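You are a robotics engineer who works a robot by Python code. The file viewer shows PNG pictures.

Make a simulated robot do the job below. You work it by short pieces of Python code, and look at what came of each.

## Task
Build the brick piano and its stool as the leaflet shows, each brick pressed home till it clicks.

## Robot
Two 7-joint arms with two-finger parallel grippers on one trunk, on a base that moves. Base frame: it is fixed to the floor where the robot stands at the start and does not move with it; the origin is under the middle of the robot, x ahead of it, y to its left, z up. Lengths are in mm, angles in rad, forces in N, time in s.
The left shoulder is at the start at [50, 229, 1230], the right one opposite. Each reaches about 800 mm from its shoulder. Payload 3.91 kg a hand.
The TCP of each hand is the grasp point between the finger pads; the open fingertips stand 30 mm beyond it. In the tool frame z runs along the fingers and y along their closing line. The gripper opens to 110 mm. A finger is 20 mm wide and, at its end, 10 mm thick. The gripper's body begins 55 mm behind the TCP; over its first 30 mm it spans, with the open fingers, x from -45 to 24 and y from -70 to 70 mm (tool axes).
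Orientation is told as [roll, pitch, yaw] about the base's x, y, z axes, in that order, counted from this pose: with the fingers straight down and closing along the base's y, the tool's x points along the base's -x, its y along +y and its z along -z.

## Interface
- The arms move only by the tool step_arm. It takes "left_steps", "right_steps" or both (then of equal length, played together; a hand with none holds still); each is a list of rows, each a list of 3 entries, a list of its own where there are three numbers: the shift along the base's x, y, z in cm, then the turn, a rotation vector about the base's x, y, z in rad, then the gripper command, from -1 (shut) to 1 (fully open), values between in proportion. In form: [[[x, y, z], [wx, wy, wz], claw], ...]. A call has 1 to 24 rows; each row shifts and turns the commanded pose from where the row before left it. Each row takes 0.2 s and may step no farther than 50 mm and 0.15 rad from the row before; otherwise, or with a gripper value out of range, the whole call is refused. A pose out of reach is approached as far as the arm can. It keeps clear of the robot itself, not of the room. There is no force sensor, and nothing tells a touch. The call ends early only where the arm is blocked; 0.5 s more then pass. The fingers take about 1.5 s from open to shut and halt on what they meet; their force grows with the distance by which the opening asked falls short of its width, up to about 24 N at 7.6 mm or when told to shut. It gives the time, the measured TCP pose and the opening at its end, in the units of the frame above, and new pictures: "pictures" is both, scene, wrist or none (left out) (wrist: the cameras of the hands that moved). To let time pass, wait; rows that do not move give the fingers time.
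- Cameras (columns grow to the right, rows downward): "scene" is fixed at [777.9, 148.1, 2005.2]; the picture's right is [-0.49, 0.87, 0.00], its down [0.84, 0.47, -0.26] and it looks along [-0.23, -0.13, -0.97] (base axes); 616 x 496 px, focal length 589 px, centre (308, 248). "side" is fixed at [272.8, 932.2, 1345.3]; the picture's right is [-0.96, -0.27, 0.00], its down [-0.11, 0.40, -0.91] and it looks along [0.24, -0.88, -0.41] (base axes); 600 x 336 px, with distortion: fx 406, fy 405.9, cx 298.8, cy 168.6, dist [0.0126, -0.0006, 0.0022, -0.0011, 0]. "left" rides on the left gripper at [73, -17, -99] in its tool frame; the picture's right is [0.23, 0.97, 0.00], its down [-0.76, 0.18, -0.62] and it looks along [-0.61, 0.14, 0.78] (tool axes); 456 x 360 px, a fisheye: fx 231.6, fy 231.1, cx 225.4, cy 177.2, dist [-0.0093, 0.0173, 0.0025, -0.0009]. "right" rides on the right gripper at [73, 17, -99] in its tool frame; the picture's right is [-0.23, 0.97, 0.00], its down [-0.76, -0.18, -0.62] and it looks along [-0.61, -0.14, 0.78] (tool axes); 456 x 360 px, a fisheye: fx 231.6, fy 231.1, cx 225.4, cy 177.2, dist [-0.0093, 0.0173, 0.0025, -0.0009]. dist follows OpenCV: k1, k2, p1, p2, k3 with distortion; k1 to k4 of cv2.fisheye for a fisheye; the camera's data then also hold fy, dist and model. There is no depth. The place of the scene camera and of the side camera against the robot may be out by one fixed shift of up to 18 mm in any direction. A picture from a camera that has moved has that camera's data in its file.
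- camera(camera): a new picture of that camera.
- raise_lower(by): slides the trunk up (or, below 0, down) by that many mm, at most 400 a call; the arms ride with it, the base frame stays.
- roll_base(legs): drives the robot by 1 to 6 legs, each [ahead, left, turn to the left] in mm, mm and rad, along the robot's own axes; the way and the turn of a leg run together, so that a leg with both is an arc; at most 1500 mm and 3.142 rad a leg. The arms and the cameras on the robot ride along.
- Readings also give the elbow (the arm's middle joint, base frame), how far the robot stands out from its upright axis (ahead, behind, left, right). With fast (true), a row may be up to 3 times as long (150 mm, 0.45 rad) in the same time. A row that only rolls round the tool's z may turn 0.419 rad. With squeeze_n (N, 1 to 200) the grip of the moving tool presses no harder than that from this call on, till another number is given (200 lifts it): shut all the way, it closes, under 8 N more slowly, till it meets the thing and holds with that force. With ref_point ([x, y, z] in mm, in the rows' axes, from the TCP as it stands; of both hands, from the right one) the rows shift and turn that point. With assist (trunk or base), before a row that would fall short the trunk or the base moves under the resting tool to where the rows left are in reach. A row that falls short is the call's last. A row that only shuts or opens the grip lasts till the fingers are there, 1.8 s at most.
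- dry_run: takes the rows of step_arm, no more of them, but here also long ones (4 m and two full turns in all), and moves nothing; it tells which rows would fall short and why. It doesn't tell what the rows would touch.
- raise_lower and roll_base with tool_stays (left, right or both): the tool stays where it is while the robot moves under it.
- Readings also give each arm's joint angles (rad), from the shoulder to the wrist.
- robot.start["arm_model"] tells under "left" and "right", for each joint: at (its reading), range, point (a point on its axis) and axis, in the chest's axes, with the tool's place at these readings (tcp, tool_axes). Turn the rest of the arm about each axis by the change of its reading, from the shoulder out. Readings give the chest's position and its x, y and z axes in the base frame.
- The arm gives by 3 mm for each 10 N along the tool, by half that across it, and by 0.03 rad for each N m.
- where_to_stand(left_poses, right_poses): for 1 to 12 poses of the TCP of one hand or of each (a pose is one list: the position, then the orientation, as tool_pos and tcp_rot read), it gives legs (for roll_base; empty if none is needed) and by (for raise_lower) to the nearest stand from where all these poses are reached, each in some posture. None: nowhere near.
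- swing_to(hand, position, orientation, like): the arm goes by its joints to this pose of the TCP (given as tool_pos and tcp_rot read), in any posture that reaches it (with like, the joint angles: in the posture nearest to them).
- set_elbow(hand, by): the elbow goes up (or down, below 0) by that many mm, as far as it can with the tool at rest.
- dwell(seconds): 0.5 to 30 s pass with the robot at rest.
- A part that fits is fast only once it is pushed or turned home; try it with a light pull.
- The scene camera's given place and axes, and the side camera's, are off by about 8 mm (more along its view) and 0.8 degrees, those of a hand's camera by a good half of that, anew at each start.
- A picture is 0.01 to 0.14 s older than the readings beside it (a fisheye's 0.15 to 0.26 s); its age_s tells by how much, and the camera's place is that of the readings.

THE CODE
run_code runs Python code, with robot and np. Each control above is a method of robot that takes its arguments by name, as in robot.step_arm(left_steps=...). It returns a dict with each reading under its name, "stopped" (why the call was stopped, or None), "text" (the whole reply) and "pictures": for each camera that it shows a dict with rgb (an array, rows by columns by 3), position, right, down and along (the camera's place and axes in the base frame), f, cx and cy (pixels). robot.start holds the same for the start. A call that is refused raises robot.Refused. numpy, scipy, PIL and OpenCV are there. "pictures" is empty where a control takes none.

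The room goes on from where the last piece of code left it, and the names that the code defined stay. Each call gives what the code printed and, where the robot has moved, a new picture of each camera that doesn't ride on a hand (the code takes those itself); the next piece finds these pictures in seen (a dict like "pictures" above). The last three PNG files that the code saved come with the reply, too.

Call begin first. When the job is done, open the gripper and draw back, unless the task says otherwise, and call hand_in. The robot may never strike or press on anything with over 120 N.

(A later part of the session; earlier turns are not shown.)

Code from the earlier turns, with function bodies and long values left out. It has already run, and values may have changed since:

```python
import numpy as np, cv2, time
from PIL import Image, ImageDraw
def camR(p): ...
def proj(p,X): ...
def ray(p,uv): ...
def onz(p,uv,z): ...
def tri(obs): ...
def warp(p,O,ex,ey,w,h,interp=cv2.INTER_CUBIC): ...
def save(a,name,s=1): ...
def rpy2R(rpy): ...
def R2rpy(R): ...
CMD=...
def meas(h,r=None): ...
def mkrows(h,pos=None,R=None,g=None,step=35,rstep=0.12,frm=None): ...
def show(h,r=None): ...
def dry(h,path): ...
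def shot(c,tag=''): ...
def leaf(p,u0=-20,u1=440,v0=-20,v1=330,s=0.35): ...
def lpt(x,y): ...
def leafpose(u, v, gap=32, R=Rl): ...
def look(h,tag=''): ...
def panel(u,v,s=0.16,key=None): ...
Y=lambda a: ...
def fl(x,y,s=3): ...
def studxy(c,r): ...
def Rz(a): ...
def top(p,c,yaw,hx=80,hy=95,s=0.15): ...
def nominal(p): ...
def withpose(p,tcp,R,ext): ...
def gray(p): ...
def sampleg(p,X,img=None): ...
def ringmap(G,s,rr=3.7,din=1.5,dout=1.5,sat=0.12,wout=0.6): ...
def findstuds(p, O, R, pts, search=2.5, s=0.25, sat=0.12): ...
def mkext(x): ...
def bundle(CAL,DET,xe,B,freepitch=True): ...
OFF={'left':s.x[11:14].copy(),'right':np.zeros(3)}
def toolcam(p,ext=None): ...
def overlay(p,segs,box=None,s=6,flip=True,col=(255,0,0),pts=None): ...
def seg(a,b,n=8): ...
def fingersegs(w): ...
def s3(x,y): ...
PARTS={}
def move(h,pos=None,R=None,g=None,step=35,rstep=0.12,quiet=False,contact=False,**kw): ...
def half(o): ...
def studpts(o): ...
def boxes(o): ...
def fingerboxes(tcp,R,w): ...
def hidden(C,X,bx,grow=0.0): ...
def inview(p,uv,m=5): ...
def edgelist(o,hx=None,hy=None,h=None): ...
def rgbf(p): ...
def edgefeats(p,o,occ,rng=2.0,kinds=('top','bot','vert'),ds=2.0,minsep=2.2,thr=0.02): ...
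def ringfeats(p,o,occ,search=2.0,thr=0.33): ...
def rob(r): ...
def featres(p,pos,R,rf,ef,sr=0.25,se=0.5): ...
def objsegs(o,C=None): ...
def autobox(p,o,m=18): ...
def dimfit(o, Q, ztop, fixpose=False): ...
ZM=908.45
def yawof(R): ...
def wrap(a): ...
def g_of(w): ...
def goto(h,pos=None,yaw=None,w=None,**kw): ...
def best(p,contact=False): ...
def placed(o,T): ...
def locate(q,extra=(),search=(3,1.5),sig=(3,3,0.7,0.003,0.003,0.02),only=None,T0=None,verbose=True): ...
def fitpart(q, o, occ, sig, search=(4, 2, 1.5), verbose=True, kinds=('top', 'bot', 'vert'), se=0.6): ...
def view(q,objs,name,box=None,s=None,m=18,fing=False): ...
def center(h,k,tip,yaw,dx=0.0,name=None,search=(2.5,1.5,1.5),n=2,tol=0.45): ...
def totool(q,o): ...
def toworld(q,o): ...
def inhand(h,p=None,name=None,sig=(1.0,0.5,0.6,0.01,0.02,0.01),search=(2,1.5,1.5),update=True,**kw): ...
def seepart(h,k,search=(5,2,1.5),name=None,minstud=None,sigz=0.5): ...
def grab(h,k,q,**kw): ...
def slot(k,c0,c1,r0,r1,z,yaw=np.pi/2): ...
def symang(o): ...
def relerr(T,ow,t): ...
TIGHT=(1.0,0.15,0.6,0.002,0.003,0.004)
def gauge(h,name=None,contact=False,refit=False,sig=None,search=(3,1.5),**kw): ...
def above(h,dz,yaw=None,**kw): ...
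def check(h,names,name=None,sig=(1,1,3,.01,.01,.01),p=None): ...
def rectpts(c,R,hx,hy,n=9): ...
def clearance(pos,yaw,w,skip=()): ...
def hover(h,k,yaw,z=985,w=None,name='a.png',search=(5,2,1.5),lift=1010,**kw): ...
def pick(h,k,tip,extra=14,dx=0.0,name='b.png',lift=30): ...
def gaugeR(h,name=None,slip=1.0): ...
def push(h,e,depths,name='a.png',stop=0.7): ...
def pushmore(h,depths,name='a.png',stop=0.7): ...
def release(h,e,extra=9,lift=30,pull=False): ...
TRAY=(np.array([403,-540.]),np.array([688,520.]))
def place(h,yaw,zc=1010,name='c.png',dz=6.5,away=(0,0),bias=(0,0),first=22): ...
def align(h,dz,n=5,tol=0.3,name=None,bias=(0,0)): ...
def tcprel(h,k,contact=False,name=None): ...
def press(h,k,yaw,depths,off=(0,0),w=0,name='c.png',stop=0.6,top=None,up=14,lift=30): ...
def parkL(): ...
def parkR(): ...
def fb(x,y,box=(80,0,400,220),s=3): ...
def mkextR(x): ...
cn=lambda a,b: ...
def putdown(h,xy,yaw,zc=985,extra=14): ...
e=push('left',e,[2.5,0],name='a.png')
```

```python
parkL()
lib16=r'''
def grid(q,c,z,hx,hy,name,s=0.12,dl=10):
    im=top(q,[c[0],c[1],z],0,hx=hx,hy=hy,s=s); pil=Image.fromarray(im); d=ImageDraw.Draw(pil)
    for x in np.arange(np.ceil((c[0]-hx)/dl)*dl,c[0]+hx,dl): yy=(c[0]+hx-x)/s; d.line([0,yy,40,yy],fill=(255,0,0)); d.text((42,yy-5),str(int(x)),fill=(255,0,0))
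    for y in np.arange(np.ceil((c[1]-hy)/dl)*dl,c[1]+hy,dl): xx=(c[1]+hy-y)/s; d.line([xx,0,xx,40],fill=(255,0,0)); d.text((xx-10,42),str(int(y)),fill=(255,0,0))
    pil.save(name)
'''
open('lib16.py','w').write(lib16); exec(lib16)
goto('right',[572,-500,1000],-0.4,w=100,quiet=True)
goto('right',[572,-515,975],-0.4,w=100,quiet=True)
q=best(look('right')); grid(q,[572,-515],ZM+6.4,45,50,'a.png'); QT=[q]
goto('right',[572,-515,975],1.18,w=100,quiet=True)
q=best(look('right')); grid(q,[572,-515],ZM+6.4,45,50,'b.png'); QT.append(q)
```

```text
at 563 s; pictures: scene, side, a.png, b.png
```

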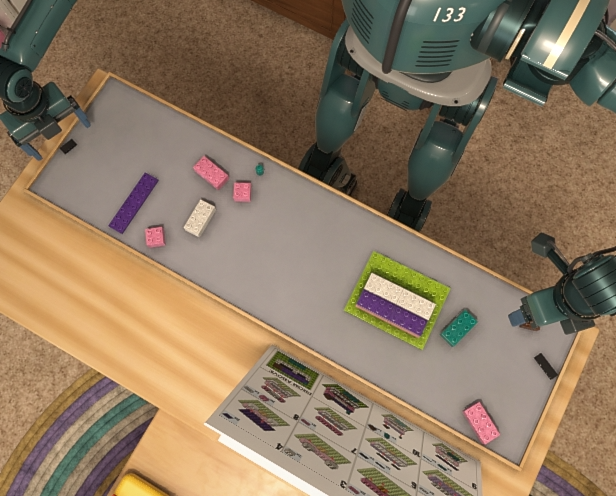

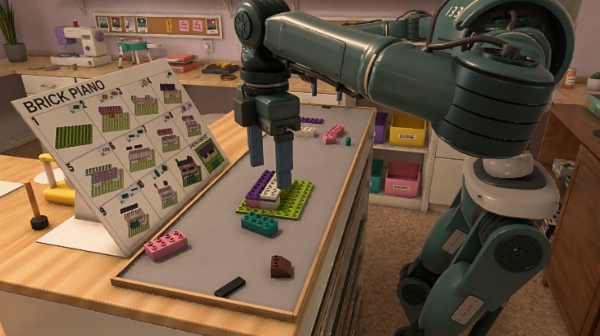

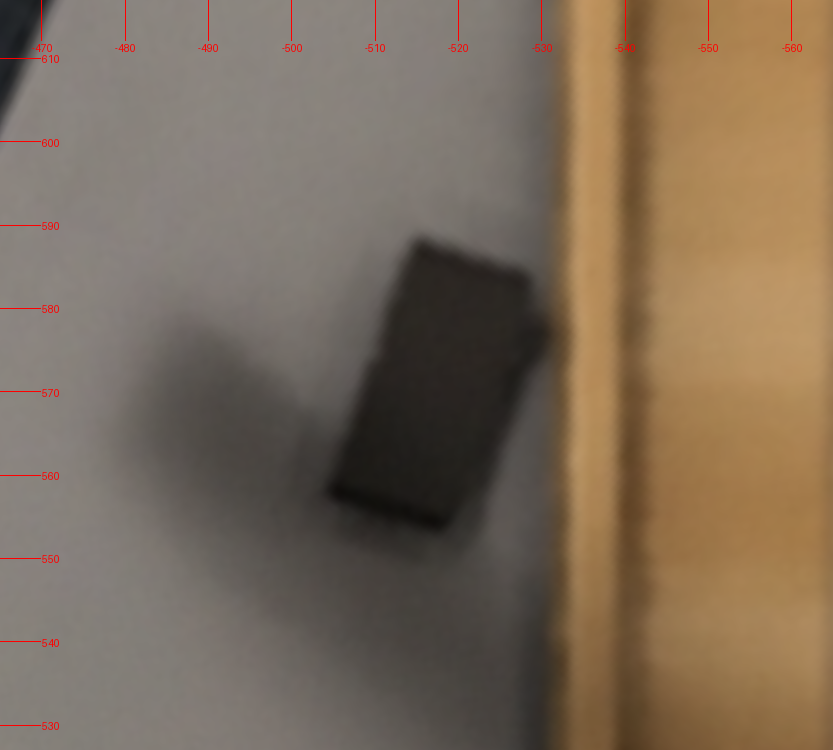

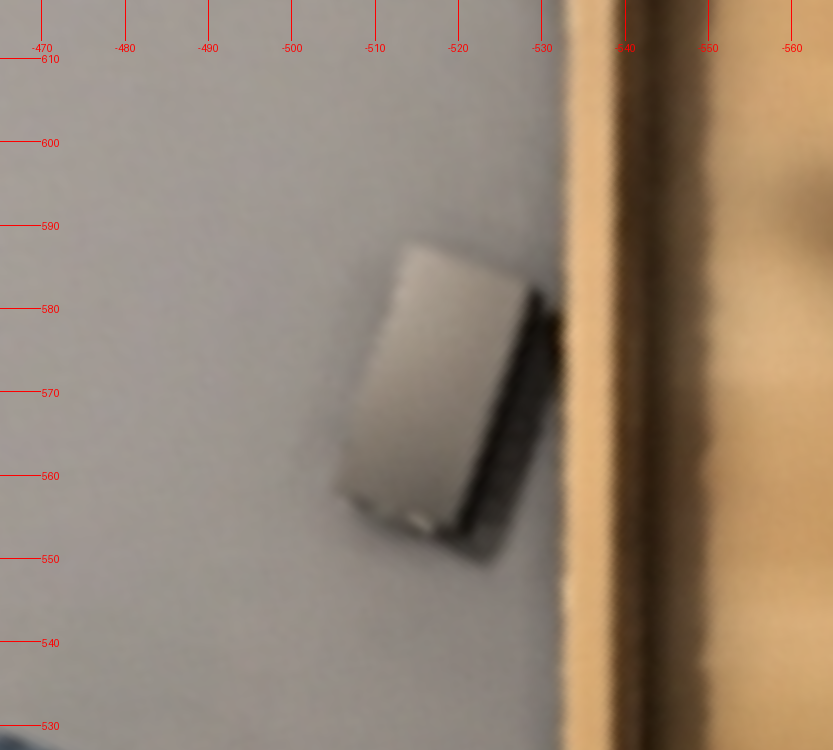

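```python
TRAY[0][1]=-533
o=PARTS['tile2']; o['pos']=np.array([570.5,-516.5,ZM]); o['R']=Rz(-0.307)
f=fitpart(QT[0],o,[],(2,2,0.2,.002,.002,.05),(2,1.5),kinds=('top',)); f2=fitpart(QT[1],o,[],(2,2,0.2,.002,.002,.05),(2,1.5),kinds=('top',))
a=-0.307+np.pi/2; U=Rz(-0.307)[:,0]; V=Rz(-0.307)[:,1]
P=o['pos']+6.5*V-2*U; print(P,clearance(P,a,42,['tile2']))
goto('right',[P[0],P[1],ZM+30.4+11]-OFF['right'],a,w=42,step=10)
q=best(look('right')); print(q['tcp'])
fs=[q['tcp']+s@q['R'].T for s in fingersegs(42)]+[q['tcp']+np.array([0,0,-9])+s@q['R'].T for s in fingersegs(42)]
rim=[seg([540,-533,ZM+6.4],[620,-533,ZM+6.4],20)]
save(overlay(q,objsegs(o,q['position'])+rim+fs,(170,80,320,190),8),'a.png')
```

```text
tile2 pos [ 570.34 -516.58  908.51] d [-0.17 -0.08  0.06] turn(mrad) [ -0.2  -0.5 -15.8] studs 0 edges 21 rms 0.96 sd [0.24 0.31 0.2 ] [ 2.  2. 20.]
  tile2 pos [ 570.33 -516.69  908.45] d [-0.17 -0.19 -0.  ] turn(mrad) [ 0.  -0.  -5.2] studs 0 edges 34 rms 0.17 sd [0.25 0.14 0.2 ] [ 2.   2.  11.6]
[ 570.55781282 -509.69951048  908.45      ] [(4.4, 'rim'), (135.0, 'long')]
right t=563.7 pos=[ 570.3 -511.1  949.3] rot=[0.0, -0.001, 1.267] w=42.4 err=[-1.  -1.3 -0.7] rerr=[ 0.001 -0.     0.003] stop=None
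[ 570.49468769 -510.13970629  949.79      ]
at 564 s; pictures: scene, side, a.png
```

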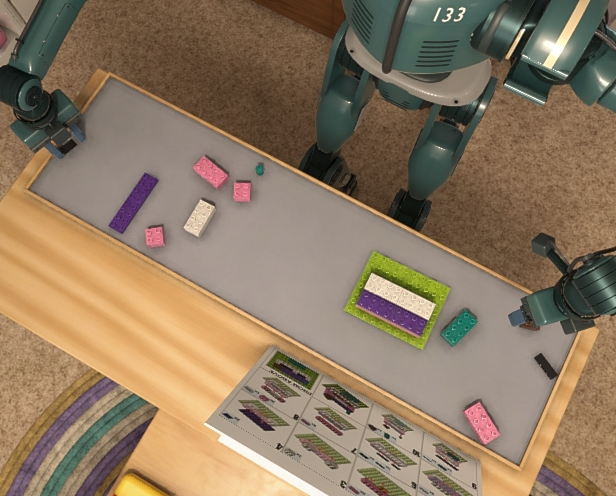

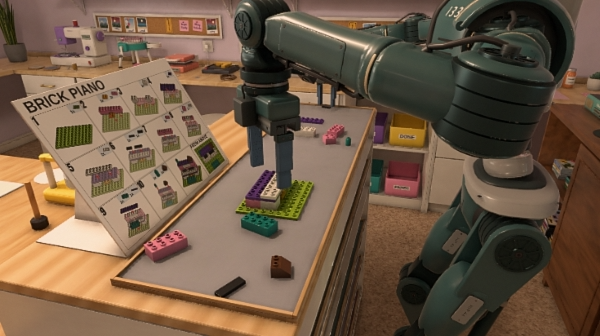

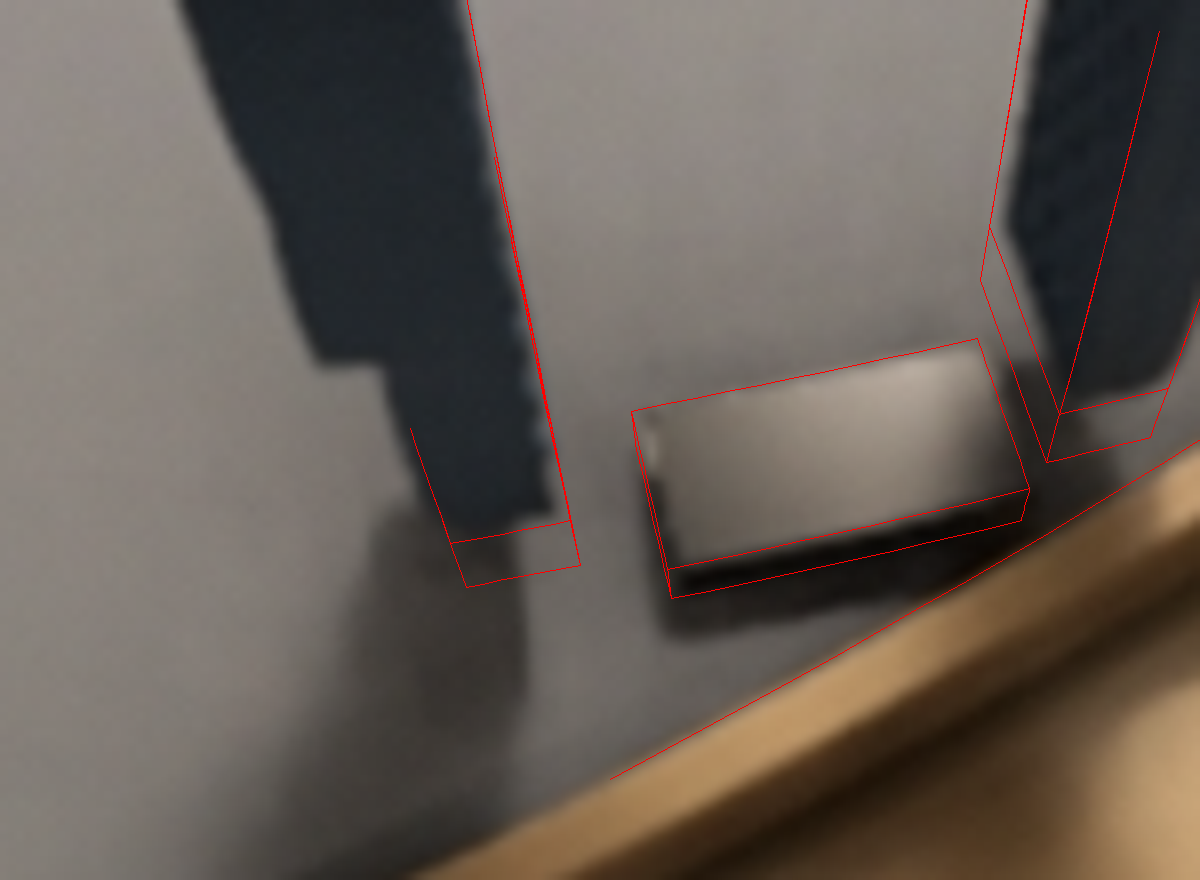

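```python
move('right',CMD['right'][0]+[0,0,-9.6],step=3)
q=best(look('right')); o['zfit']=ZM
grab('right','tile2',q)
move('right',CMD['right'][0]+[0,4,30],step=8)
f=inhand('right',name='a.png',sig=TIGHT)
putdown('right',[480,-5],0.0)
q=best(look('right')); view(q,[PARTS['tile2']],'b.png',m=30)
```

```text
right t=565.2 pos=[ 571.  -509.4  939.7] rot=[0.0, -0.001, 1.267] w=42.4 err=[-0.3  0.4 -0.7] rerr=[ 0.001 -0.     0.003] stop=None
right t=566.5 pos=[ 570.8 -509.6  939.9] rot=[0.0, -0.001, 1.267] w=31.2 err=[-0.5  0.2 -0.5] rerr=[ 0.001 -0.     0.003] stop=None
right t=567.8 pos=[ 569.5 -507.6  969.9] rot=[0.0, -0.001, 1.267] w=31.2 err=[-1.8 -1.8 -0.5] rerr=[ 0.001 -0.     0.003] stop=None
  tile2 pos [ 6.56  0.04 32.08] d [-0.06  0.04  0.47] turn(mrad) [-0.1  0.2  0.6] studs 0 edges 46 rms 0.30 sd [0.25 0.13 0.48] [2.  3.  3.7]
  drop clearance [(72.0, 'rim'), (89.2, 'base')]
  tile2 pos [ 6.59  0.16 32.56] d [-0.04  0.12  0.48] turn(mrad) [-2.1 21.1 -0.6] studs 0 edges 46 rms 0.22 sd [0.44 0.51 0.8 ] [26.5 18.1 16. ]
at 578 s; pictures: scene, side, a.png, b.png
```

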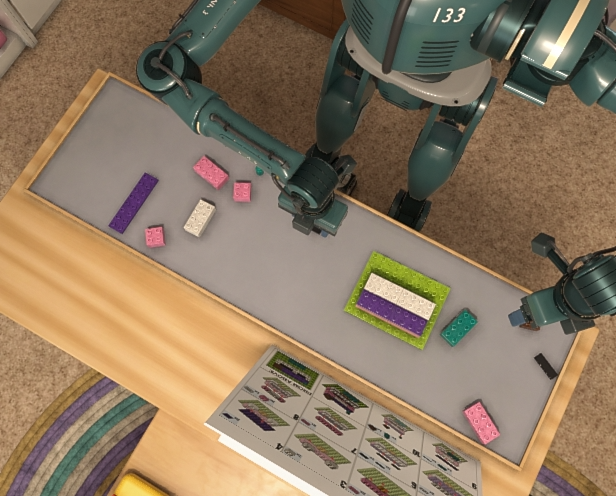

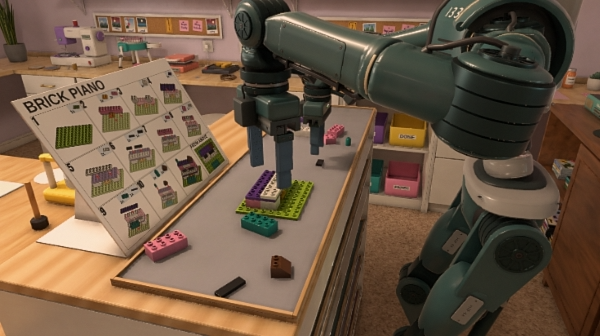

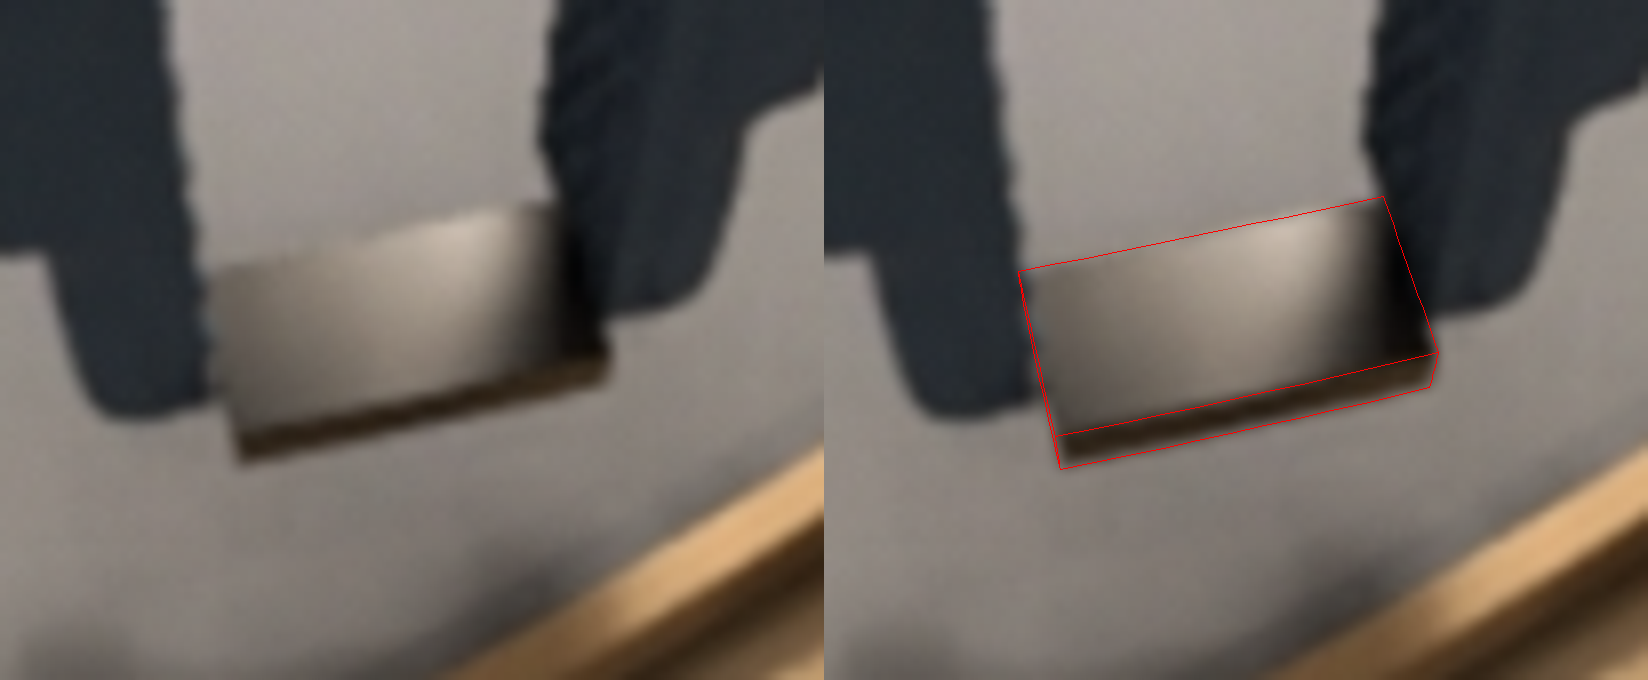

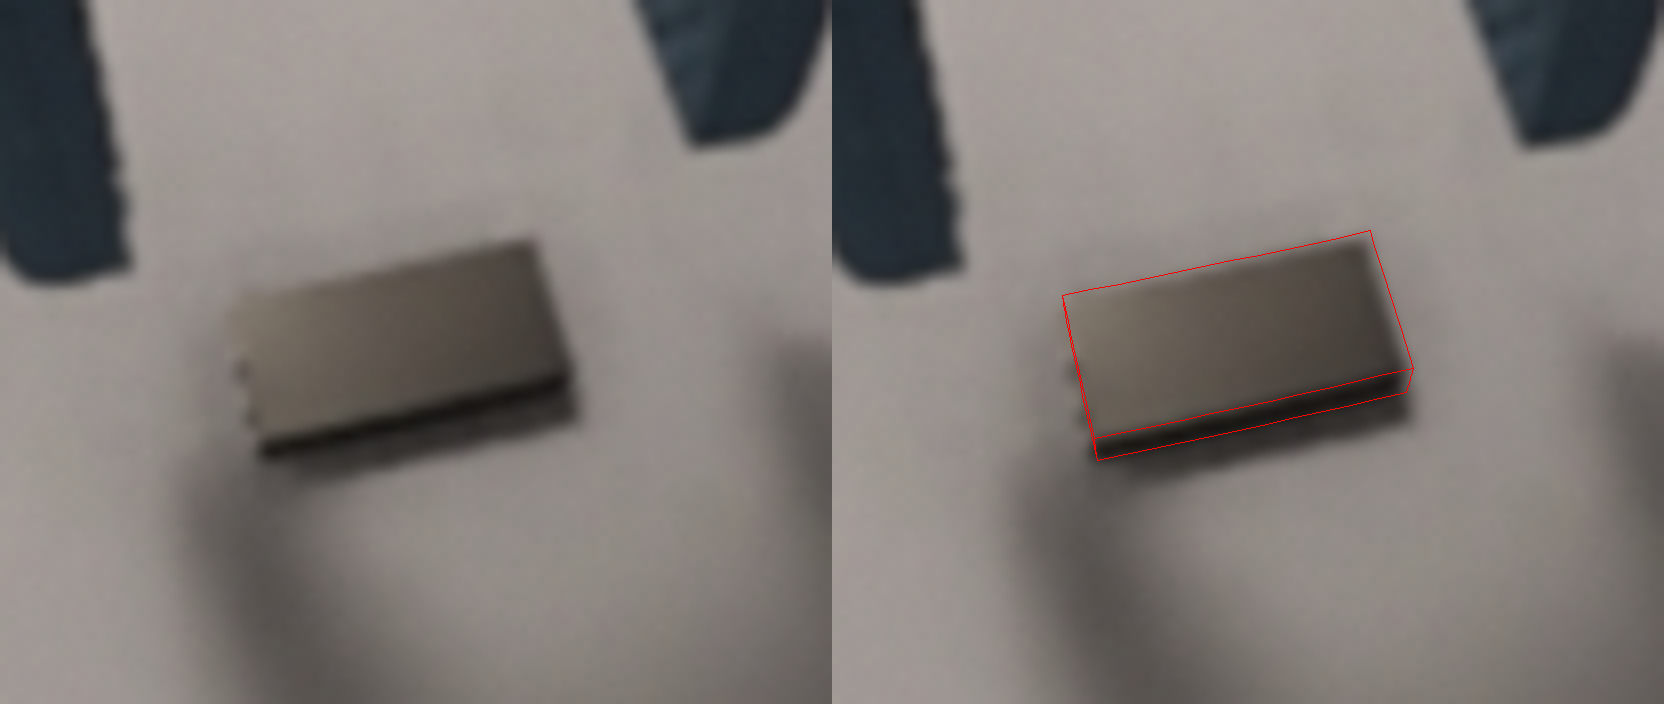

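```python
for k in ('pinkD','wbrick','long','pink2','pink1','round'): PARTS[k]['pos'][:2]+=[-3,2]
q,f=hover('right','pinkD',1.41,z=985,lift=1000,name=None)
f=pick('right','pinkD',7,name=None); putdown('right',[555,40],np.pi/2,zc=995)
q,f=hover('right','wbrick',0.08,z=985,lift=1000,name='a.png')
f=pick('right','wbrick',7,name=None); putdown('right',[555,-50],np.pi/2,zc=995)
q,f=hover('right','long',0.03,z=985,lift=1000,name='b.png')
```

```text
pinkD pos [ 482.57 -235.96  908.66] d [-1.52  1.29  0.21] turn(mrad) [  1.4   0.2 -36.2] studs 8 edges 85 rms 0.34 sd [0.1  0.15 0.31] [2.7 2.9 3.1]
  clearance [(29.5, 'wbrick'), (46.5, 'pink1')]
  pinkD pos [ 482.46 -235.29  908.23] d [-0.1   0.65 -0.22] turn(mrad) [ 2.   0.4 -2.6] studs 8 edges 83 rms 0.42 sd [0.11 0.15 0.29] [2.7 2.9 3. ]
  pinkD pos [ 482.12 -235.7   908.51] d [-0.34 -0.44  0.06] turn(mrad) [2.8 0.4 3.7] studs 8 edges 80 rms 0.47 sd [0.11 0.16 0.26] [2.6 2.8 2.5]
  corr [ 0.2   0.12 -0.12] -0.0013
right t=586.3 pos=[ 480.9 -235.4  945.4] rot=[0.001, 0.003, 1.376] w=30.4 err=[-2.5  0.8 -0.6] rerr=[-0.003  0.002  0.008] stop=None
  pinkD pos [-0.53 -0.09 37.34] d [-0.16 -0.15  0.22] turn(mrad) [ -6.5 -14.9  -0. ] studs 8 edges 68 rms 0.51 sd [0.22 0.15 0.32] [9.  5.1 2.9]
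  pinkD pos [-0.11 -0.1  36.97] d [ 0.14 -0.11 -0.15] turn(mrad) [-0.6 -3.3  2.1] studs 8 edges 68 rms 0.56 sd [0.15 0.07 0.24] [1.9 2.6 2.3]
  drop clearance [(39.3, 'tile2'), (68.8, 'base')]
  pinkD pos [-0.4  -0.14 37.15] d [-0.17 -0.1   0.18] turn(mrad) [ -6.1 -11.9  -2.9] studs 8 edges 68 rms 0.58 sd [0.22 0.15 0.32] [9.  5.1 2.9]
  wbrick pos [ 572.12 -205.69  909.04] d [-2.85 -1.74  0.59] turn(mrad) [ -1.1   0.2 -58.2] studs 8 edges 85 rms 0.41 sd [0.15 0.08 0.3 ] [2.9 2.7 3. ]
  clearance [(44.4, 'pink2'), (49.7, 'pink1')]
  wbrick pos [ 572.33 -205.38  908.84] d [0.2  0.33 0.39] turn(mrad) [-1.1  0.   2.1] studs 8 edges 84 rms 0.41 sd [0.16 0.08 0.28] [2.9 2.7 3. ]
  wbrick pos [ 572.22 -206.18  908.81] d [-0.11 -0.8   0.36] turn(mrad) [-0.3 -1.3  0.7] studs 8 edges 85 rms 0.40 sd [0.15 0.08 0.24] [2.8 2.5 2.7]
  corr [ 0.02 -0.59  0.01] -0.0024
  wbrick pos [ 572.   -205.25  909.2 ] d [-0.23  0.94  0.75] turn(mrad) [-1.4 -0.6 -1.6] studs 8 edges 85 rms 0.50 sd [0.16 0.08 0.25] [2.8 2.6 2.9]
  corr [-0.46  0.45  0.08] -0.003
  wbrick pos [ 571.91 -205.3   908.95] d [-0.1  -0.04  0.5 ] turn(mrad) [-0.7 -1.3 -2.3] studs 8 edges 83 rms 0.38 sd [0.16 0.08 0.24] [2.8 2.5 2.7]
  corr [ 0.17 -0.59 -0.06] -0.0041
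right t=606.4 pos=[ 572.5 -205.1  945.3] rot=[0.0, 0.003, 0.022] w=30.6 err=[-0.2  1.6 -1.5] rerr=[-0.     0.003  0.005] stop=None
  wbrick pos [-0.54  0.   37.1 ] d [-0.25  0.11  0.04] turn(mrad) [11.7 -5.8  3.1] studs 8 edges 66 rms 0.46 sd [0.23 0.15 0.34] [9.2 5.4 3. ]
  wbrick pos [-0.46  0.19 37.08] d [-0.2   0.2   0.02] turn(mrad) [ 0.7 -1.6  1.6] studs 8 edges 66 rms 0.50 sd [0.15 0.07 0.24] [1.9 2.6 2.3]
  drop clearance [(39.4, 'tile2'), (48.7, 'pinkD')]
  wbrick pos [-9.700e-01 -2.000e-02  3.757e+01] d [-0.38 -0.36  0.49] turn(mrad) [-15.4 -14.2  -0. ] studs 8 edges 65 rms 0.68 sd [0.23 0.16 0.36] [9.7 5.5 2.9]
  long pos [ 606.87 -337.86  908.88] d [-1.83 -1.5   0.43] turn(mrad) [ -1.4   2.3 -42.6] studs 16 edges 62 rms 0.58 sd [0.13 0.06 0.27] [2.9 2.5 1.3]
  clearance [(38.3, 'pink2'), (67.8, 'rim')]
at 621 s; pictures: scene, side, a.png, b.png
```

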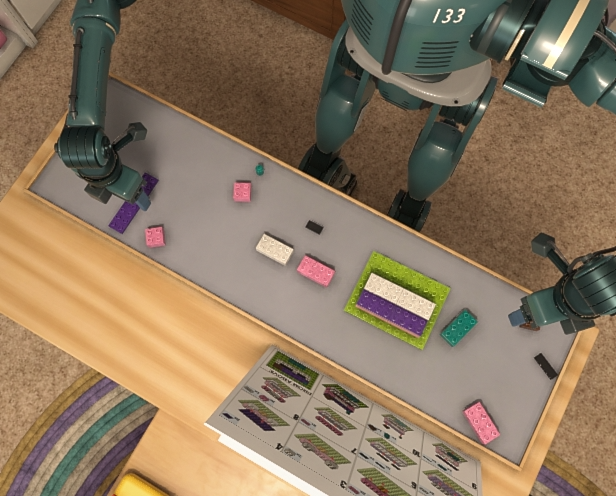

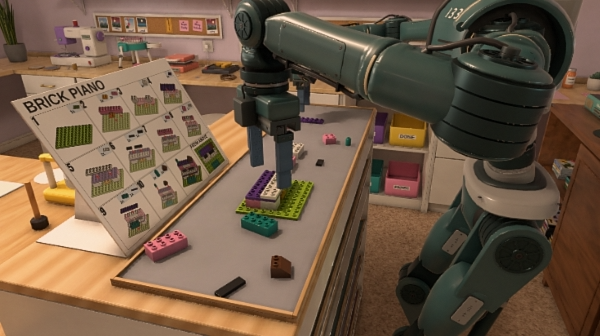

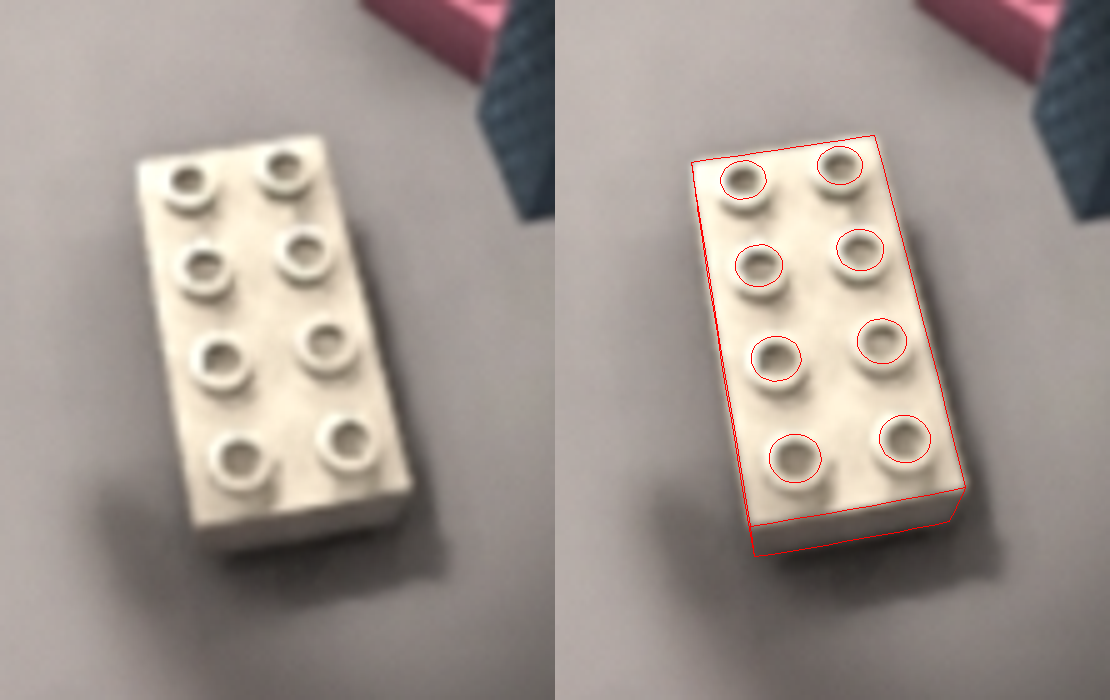

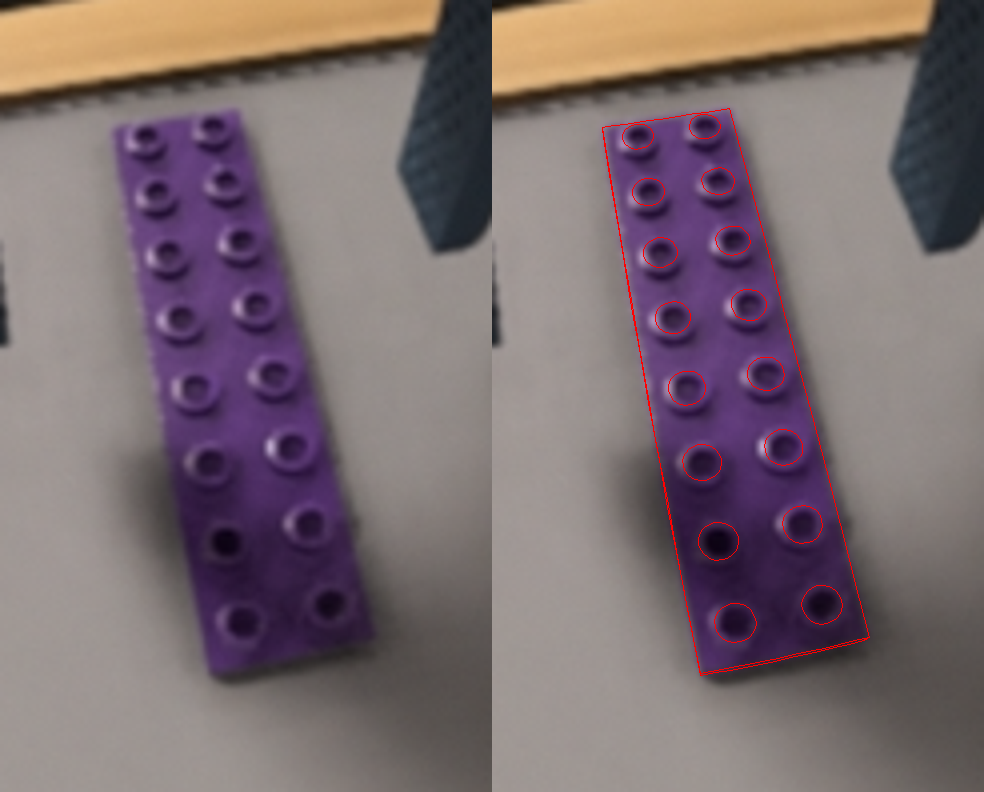

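```python
f=pick('right','long',2.0,name=None); putdown('right',[628,-5],np.pi/2,zc=995)
q,f=hover('right','pink2',0.64,z=985,lift=1000,name='a.png')
f=pick('right','pink2',7,name=None,extra=12); putdown('right',[475,60],np.pi/2,zc=995)
q,f=hover('right','pink1',0.51,z=985,lift=1000,name='b.png')
```

```text
long pos [ 606.89 -337.82  908.76] d [0.04 0.04 0.31] turn(mrad) [-1.1  3.2 -4.5] studs 16 edges 80 rms 0.49 sd [0.12 0.06 0.22] [2.8 2.3 1.2]
  long pos [ 606.23 -337.65  908.46] d [-0.66  0.17  0.01] turn(mrad) [-1.5  1.3  2.8] studs 14 edges 59 rms 0.38 sd [0.12 0.06 0.21] [2.8 2.6 1.3]
  corr [-0.13  0.4  -0.01] -0.0008
right t=624.6 pos=[ 606.6 -337.2  939.6] rot=[0.001, 0.003, -0.014] w=30.6 err=[-0.4  1.6 -1.6] rerr=[0.001 0.003 0.006] stop=None
  long pos [-0.05  0.11 32.33] d [-0.12  0.15  0.32] turn(mrad) [11.9 -4.6  2.3] studs 13 edges 45 rms 0.45 sd [0.18 0.1  0.3 ] [9.1 5.6 1.5]
  long pos [ 0.05  0.21 32.19] d [-0.02  0.21  0.18] turn(mrad) [ 0.7 -1.1  2.5] studs 13 edges 46 rms 0.44 sd [0.11 0.06 0.21] [1.9 2.6 1.3]
  drop clearance [(24.4, 'wbrick'), (24.5, 'pinkD')]
  long pos [-0.17 -0.05 32.51] d [-0.2  -0.32  0.32] turn(mrad) [-18.9  -6.4  -3.2] studs 13 edges 44 rms 0.61 sd [0.19 0.1  0.33] [9.3 5.7 1.7]
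  pink2 pos [ 645.04 -260.45  908.69] d [-3.02 -2.93  0.24] turn(mrad) [ 0.1  0.1 15.2] studs 4 edges 68 rms 0.39 sd [0.21 0.09 0.41] [2.9 2.9 6.8]
  clearance [(12.9, 'rim'), (130.4, 'pink1')]
  pink2 pos [ 645.61 -260.05  908.55] d [0.57 0.4  0.1 ] turn(mrad) [0.4 0.3 5.4] studs 4 edges 67 rms 0.39 sd [0.22 0.09 0.39] [2.9 2.9 6.4]
  pink2 pos [ 644.91 -260.82  908.46] d [-0.7  -0.77  0.01] turn(mrad) [ 0.4  0.4 -4.2] studs 4 edges 67 rms 0.33 sd [0.23 0.09 0.35] [2.8 2.9 5.9]
  corr [-0.67 -0.67 -0.11] -0.0098
  pink2 pos [ 645.09 -260.74  908.59] d [0.18 0.08 0.14] turn(mrad) [ 0.5 -0.2 -4.7] studs 4 edges 68 rms 0.41 sd [0.23 0.09 0.35] [2.8 2.9 5.9]
  corr [ 0.71  0.17 -0.32] -0.0046
  pink2 pos [ 644.93 -261.53  908.2 ] d [-0.15 -0.8  -0.25] turn(mrad) [ 0.5  0.5 -2.6] studs 4 edges 68 rms 0.34 sd [0.23 0.09 0.35] [2.8 2.9 5.9]
  corr [-0.31 -0.4  -0.15] -0.0053
right t=644.7 pos=[ 646.4 -260.1  944.8] rot=[-0.003, -0.001, 0.656] w=30.5 err=[ 1.2  1.8 -1.2] rerr=[-0.002 -0.003  0.011] stop=None
  pink2 pos [ 0.56  0.32 37.48] d [-0.08  0.13  0.33] turn(mrad) [-20.2  10.4 -14.5] studs 4 edges 51 rms 0.38 sd [0.34 0.23 0.49] [13.3  9.4  8.4]
  pink2 pos [ 0.39 -0.08 37.41] d [-0.15 -0.09  0.25] turn(mrad) [-0.4  0.6 -1.4] studs 4 edges 54 rms 0.48 sd [0.22 0.1  0.35] [2.  2.8 3.5]
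  drop clearance [(31.4, 'pinkD'), (40.5, 'tile2')]
  pink2 pos [ 0.17 -0.11 37.96] d [-0.17 -0.1   0.55] turn(mrad) [-7.6 -5.1  2. ] studs 3 edges 51 rms 0.61 sd [0.34 0.26 0.55] [13.9  9.4 10.7]
  pink1 pos [ 485.69 -162.38  908.42] d [-3.24 -2.9  -0.03] turn(mrad) [ -0.    0.4 -44.8] studs 4 edges 69 rms 0.39 sd [0.21 0.08 0.41] [2.9 2.9 6.8]
  clearance [(24.6, 'round'), (62.9, 'rim')]
at 658 s; pictures: scene, side, a.png, b.png
```

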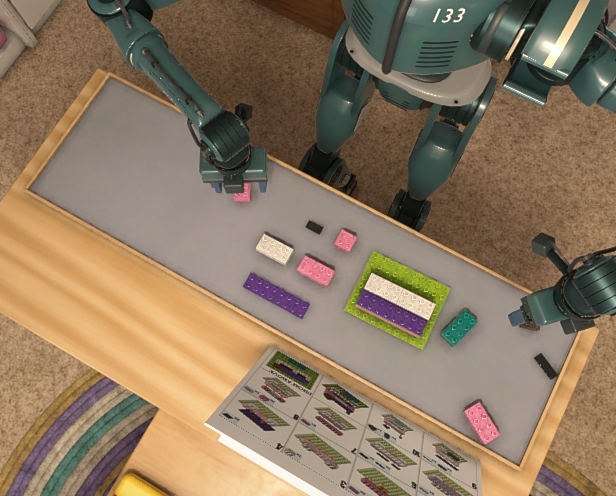

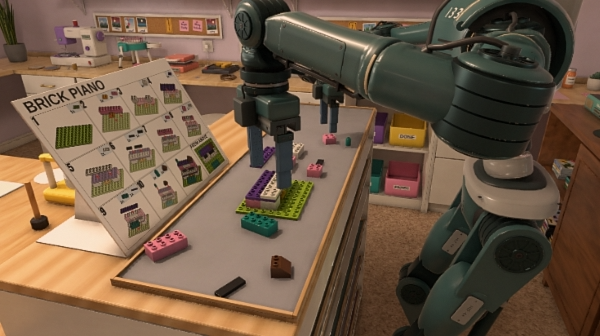

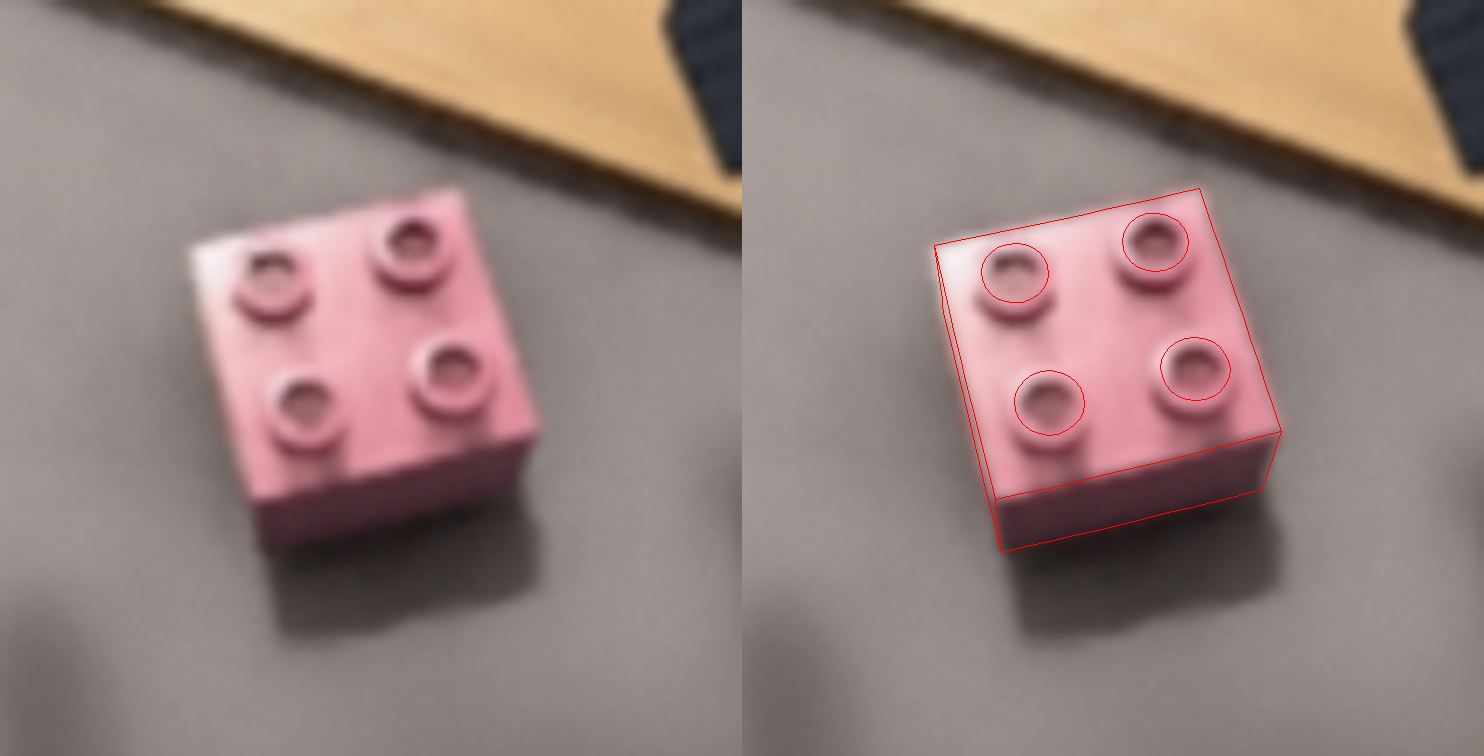

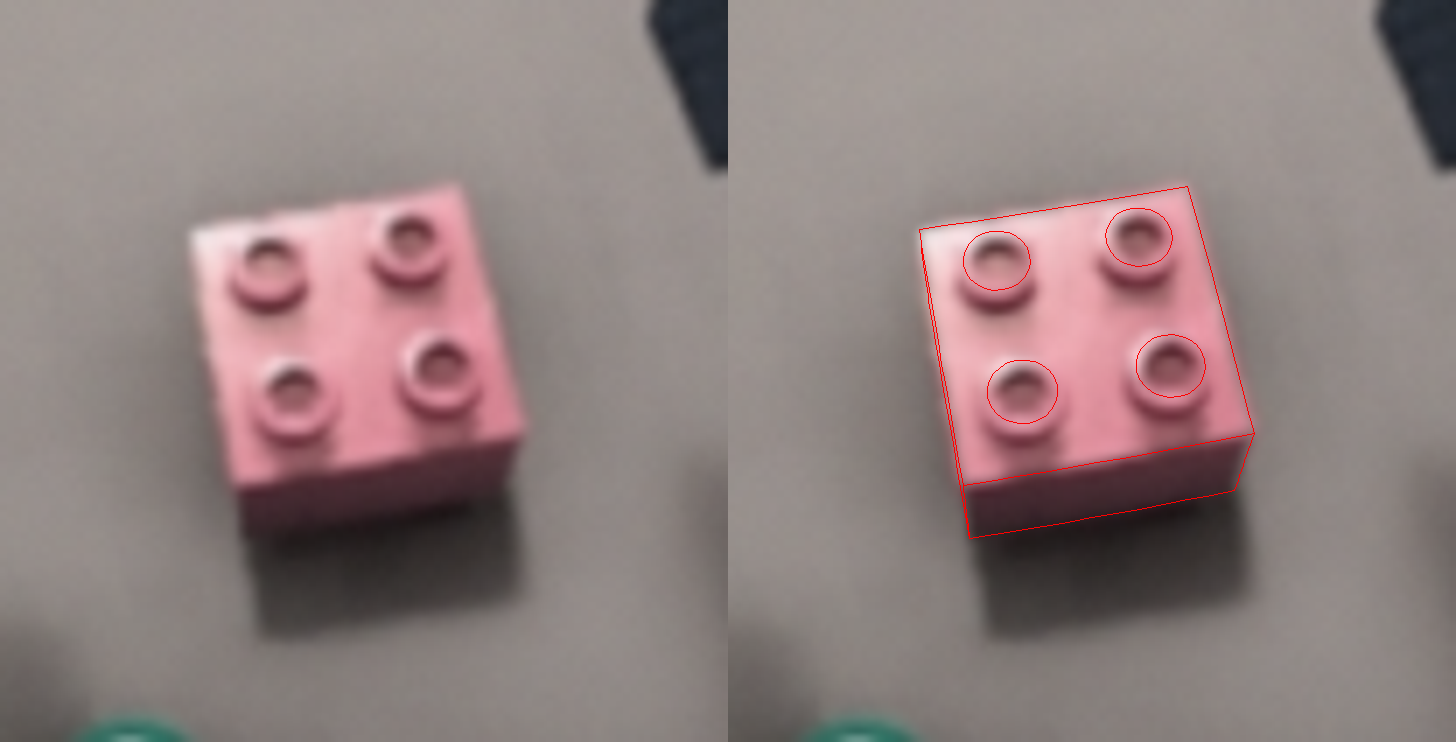

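```python
f=pick('right','pink1',7,name=None); putdown('right',[475,-70],np.pi/2,zc=995)
move('right',CMD['right'][0]*[1,1,0]+[0,0,1030],quiet=True); goto('right',[470,-450,1090],0.0,w=110,quiet=True)
goto('left',[480,200,1050],np.pi/2,quiet=True)
print(dry('left',[([480,0,1000],Y(1.57)),([430,-157,1000],Y(0.5)),([430,-157,945],Y(0.5)),([430,-157,945],Y(0))]))
q,f=hover('left','tile2',np.pi/2,z=965,lift=1000,search=(2.5,1.5,1.5))
f=pick('left','tile2',2.6)
```

```text
pink1 pos [ 484.78 -162.34  908.29] d [-0.91  0.04 -0.16] turn(mrad) [0.6 0.6 4.5] studs 4 edges 68 rms 0.36 sd [0.22 0.07 0.38] [2.9 2.9 6.3]
  pink1 pos [ 485.17 -162.14  908.4 ] d [ 0.39  0.18 -0.05] turn(mrad) [ 1.2  0.1 -3.8] studs 4 edges 69 rms 0.36 sd [0.24 0.07 0.35] [2.9 2.9 5.8]
  corr [ 0.41  0.3  -0.54] -0.0119
  pink1 pos [ 485.39 -161.92  908.45] d [ 0.22  0.22 -0.  ] turn(mrad) [0.7 0.1 1.1] studs 4 edges 69 rms 0.33 sd [0.23 0.07 0.34] [2.8 2.8 5.8]
  corr [0.35 0.38 0.19] 0.0018
right t=662.7 pos=[ 487.1 -161.6  945.3] rot=[0.001, 0.0, 0.474] w=30.9 err=[ 2.2  1.6 -0.9] rerr=[0.001 0.    0.012] stop=None
  pink1 pos [ 0.38  0.34 36.72] d [ 0.85  0.15 -0.08] turn(mrad) [-19.4   1.9  -8. ] studs 4 edges 52 rms 0.30 sd [0.31 0.22 0.48] [12.3  7.4  7.8]
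  pink1 pos [ 0.27 -0.08 36.86] d [ 0.75 -0.08  0.05] turn(mrad) [-0.6  0.   0. ] studs 4 edges 52 rms 0.35 sd [0.21 0.09 0.34] [1.9 2.8 3.4]
  drop clearance [(31.4, 'wbrick'), (40.5, 'tile2')]
  pink1 pos [-0.11 -0.07 37.41] d [-0.29 -0.16  0.55] turn(mrad) [-17.1 -10.   -5.6] studs 4 edges 54 rms 0.67 sd [0.32 0.23 0.49] [13.6  8.8  9.9]
every row is in reach
  tile2 pos [480.87  -4.22 908.26] d [ 0.87  0.78 -0.19] turn(mrad) [-0.3 -0.  12.4] studs 0 edges 36 rms 0.32 sd [0.13 0.29 0.47] [ 3.   3.  11.4]
  clearance [(33.6, 'pinkD'), (33.8, 'wbrick')]
  tile2 pos [480.85  -4.54 908.54] d [-0.01 -0.33  0.09] turn(mrad) [ 0.6 -0.  -1.9] studs 0 edges 38 rms 0.96 sd [0.13 0.31 0.47] [ 3.   3.  10.9]
  tile2 pos [480.36  -4.24 908.14] d [-0.49  0.3  -0.31] turn(mrad) [-0.5 -0.1  8.7] studs 0 edges 38 rms 0.31 sd [0.13 0.27 0.44] [ 3.  3. 10.]
  corr [-0.32 -0.18 -0.26] 0.0103
left t=684.4 pos=[479.6  -5.  941.4] rot=[-0.005, 0.002, 1.578] w=14.9 err=[-1.9 -1.6  0.7] rerr=[-0.002 -0.005 -0.003] stop=None
  tile2 pos [ 0.07 -0.4  33.24] d [-0.1  -0.38  0.38] turn(mrad) [ 6.5 10.5 -6.2] studs 0 edges 21 rms 0.27 sd [0.45 0.45 0.81] [43.7 18.  28. ]
  tile2 pos [-0.11 -0.1  33.48] d [-0.26 -0.1   0.62] turn(mrad) [ 0.   0.3 -1.1] studs 0 edges 22 rms 0.40 sd [0.25 0.13 0.48] [2.  3.  3.9]
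at 686 s; pictures: scene, side, a.png, b.png
```

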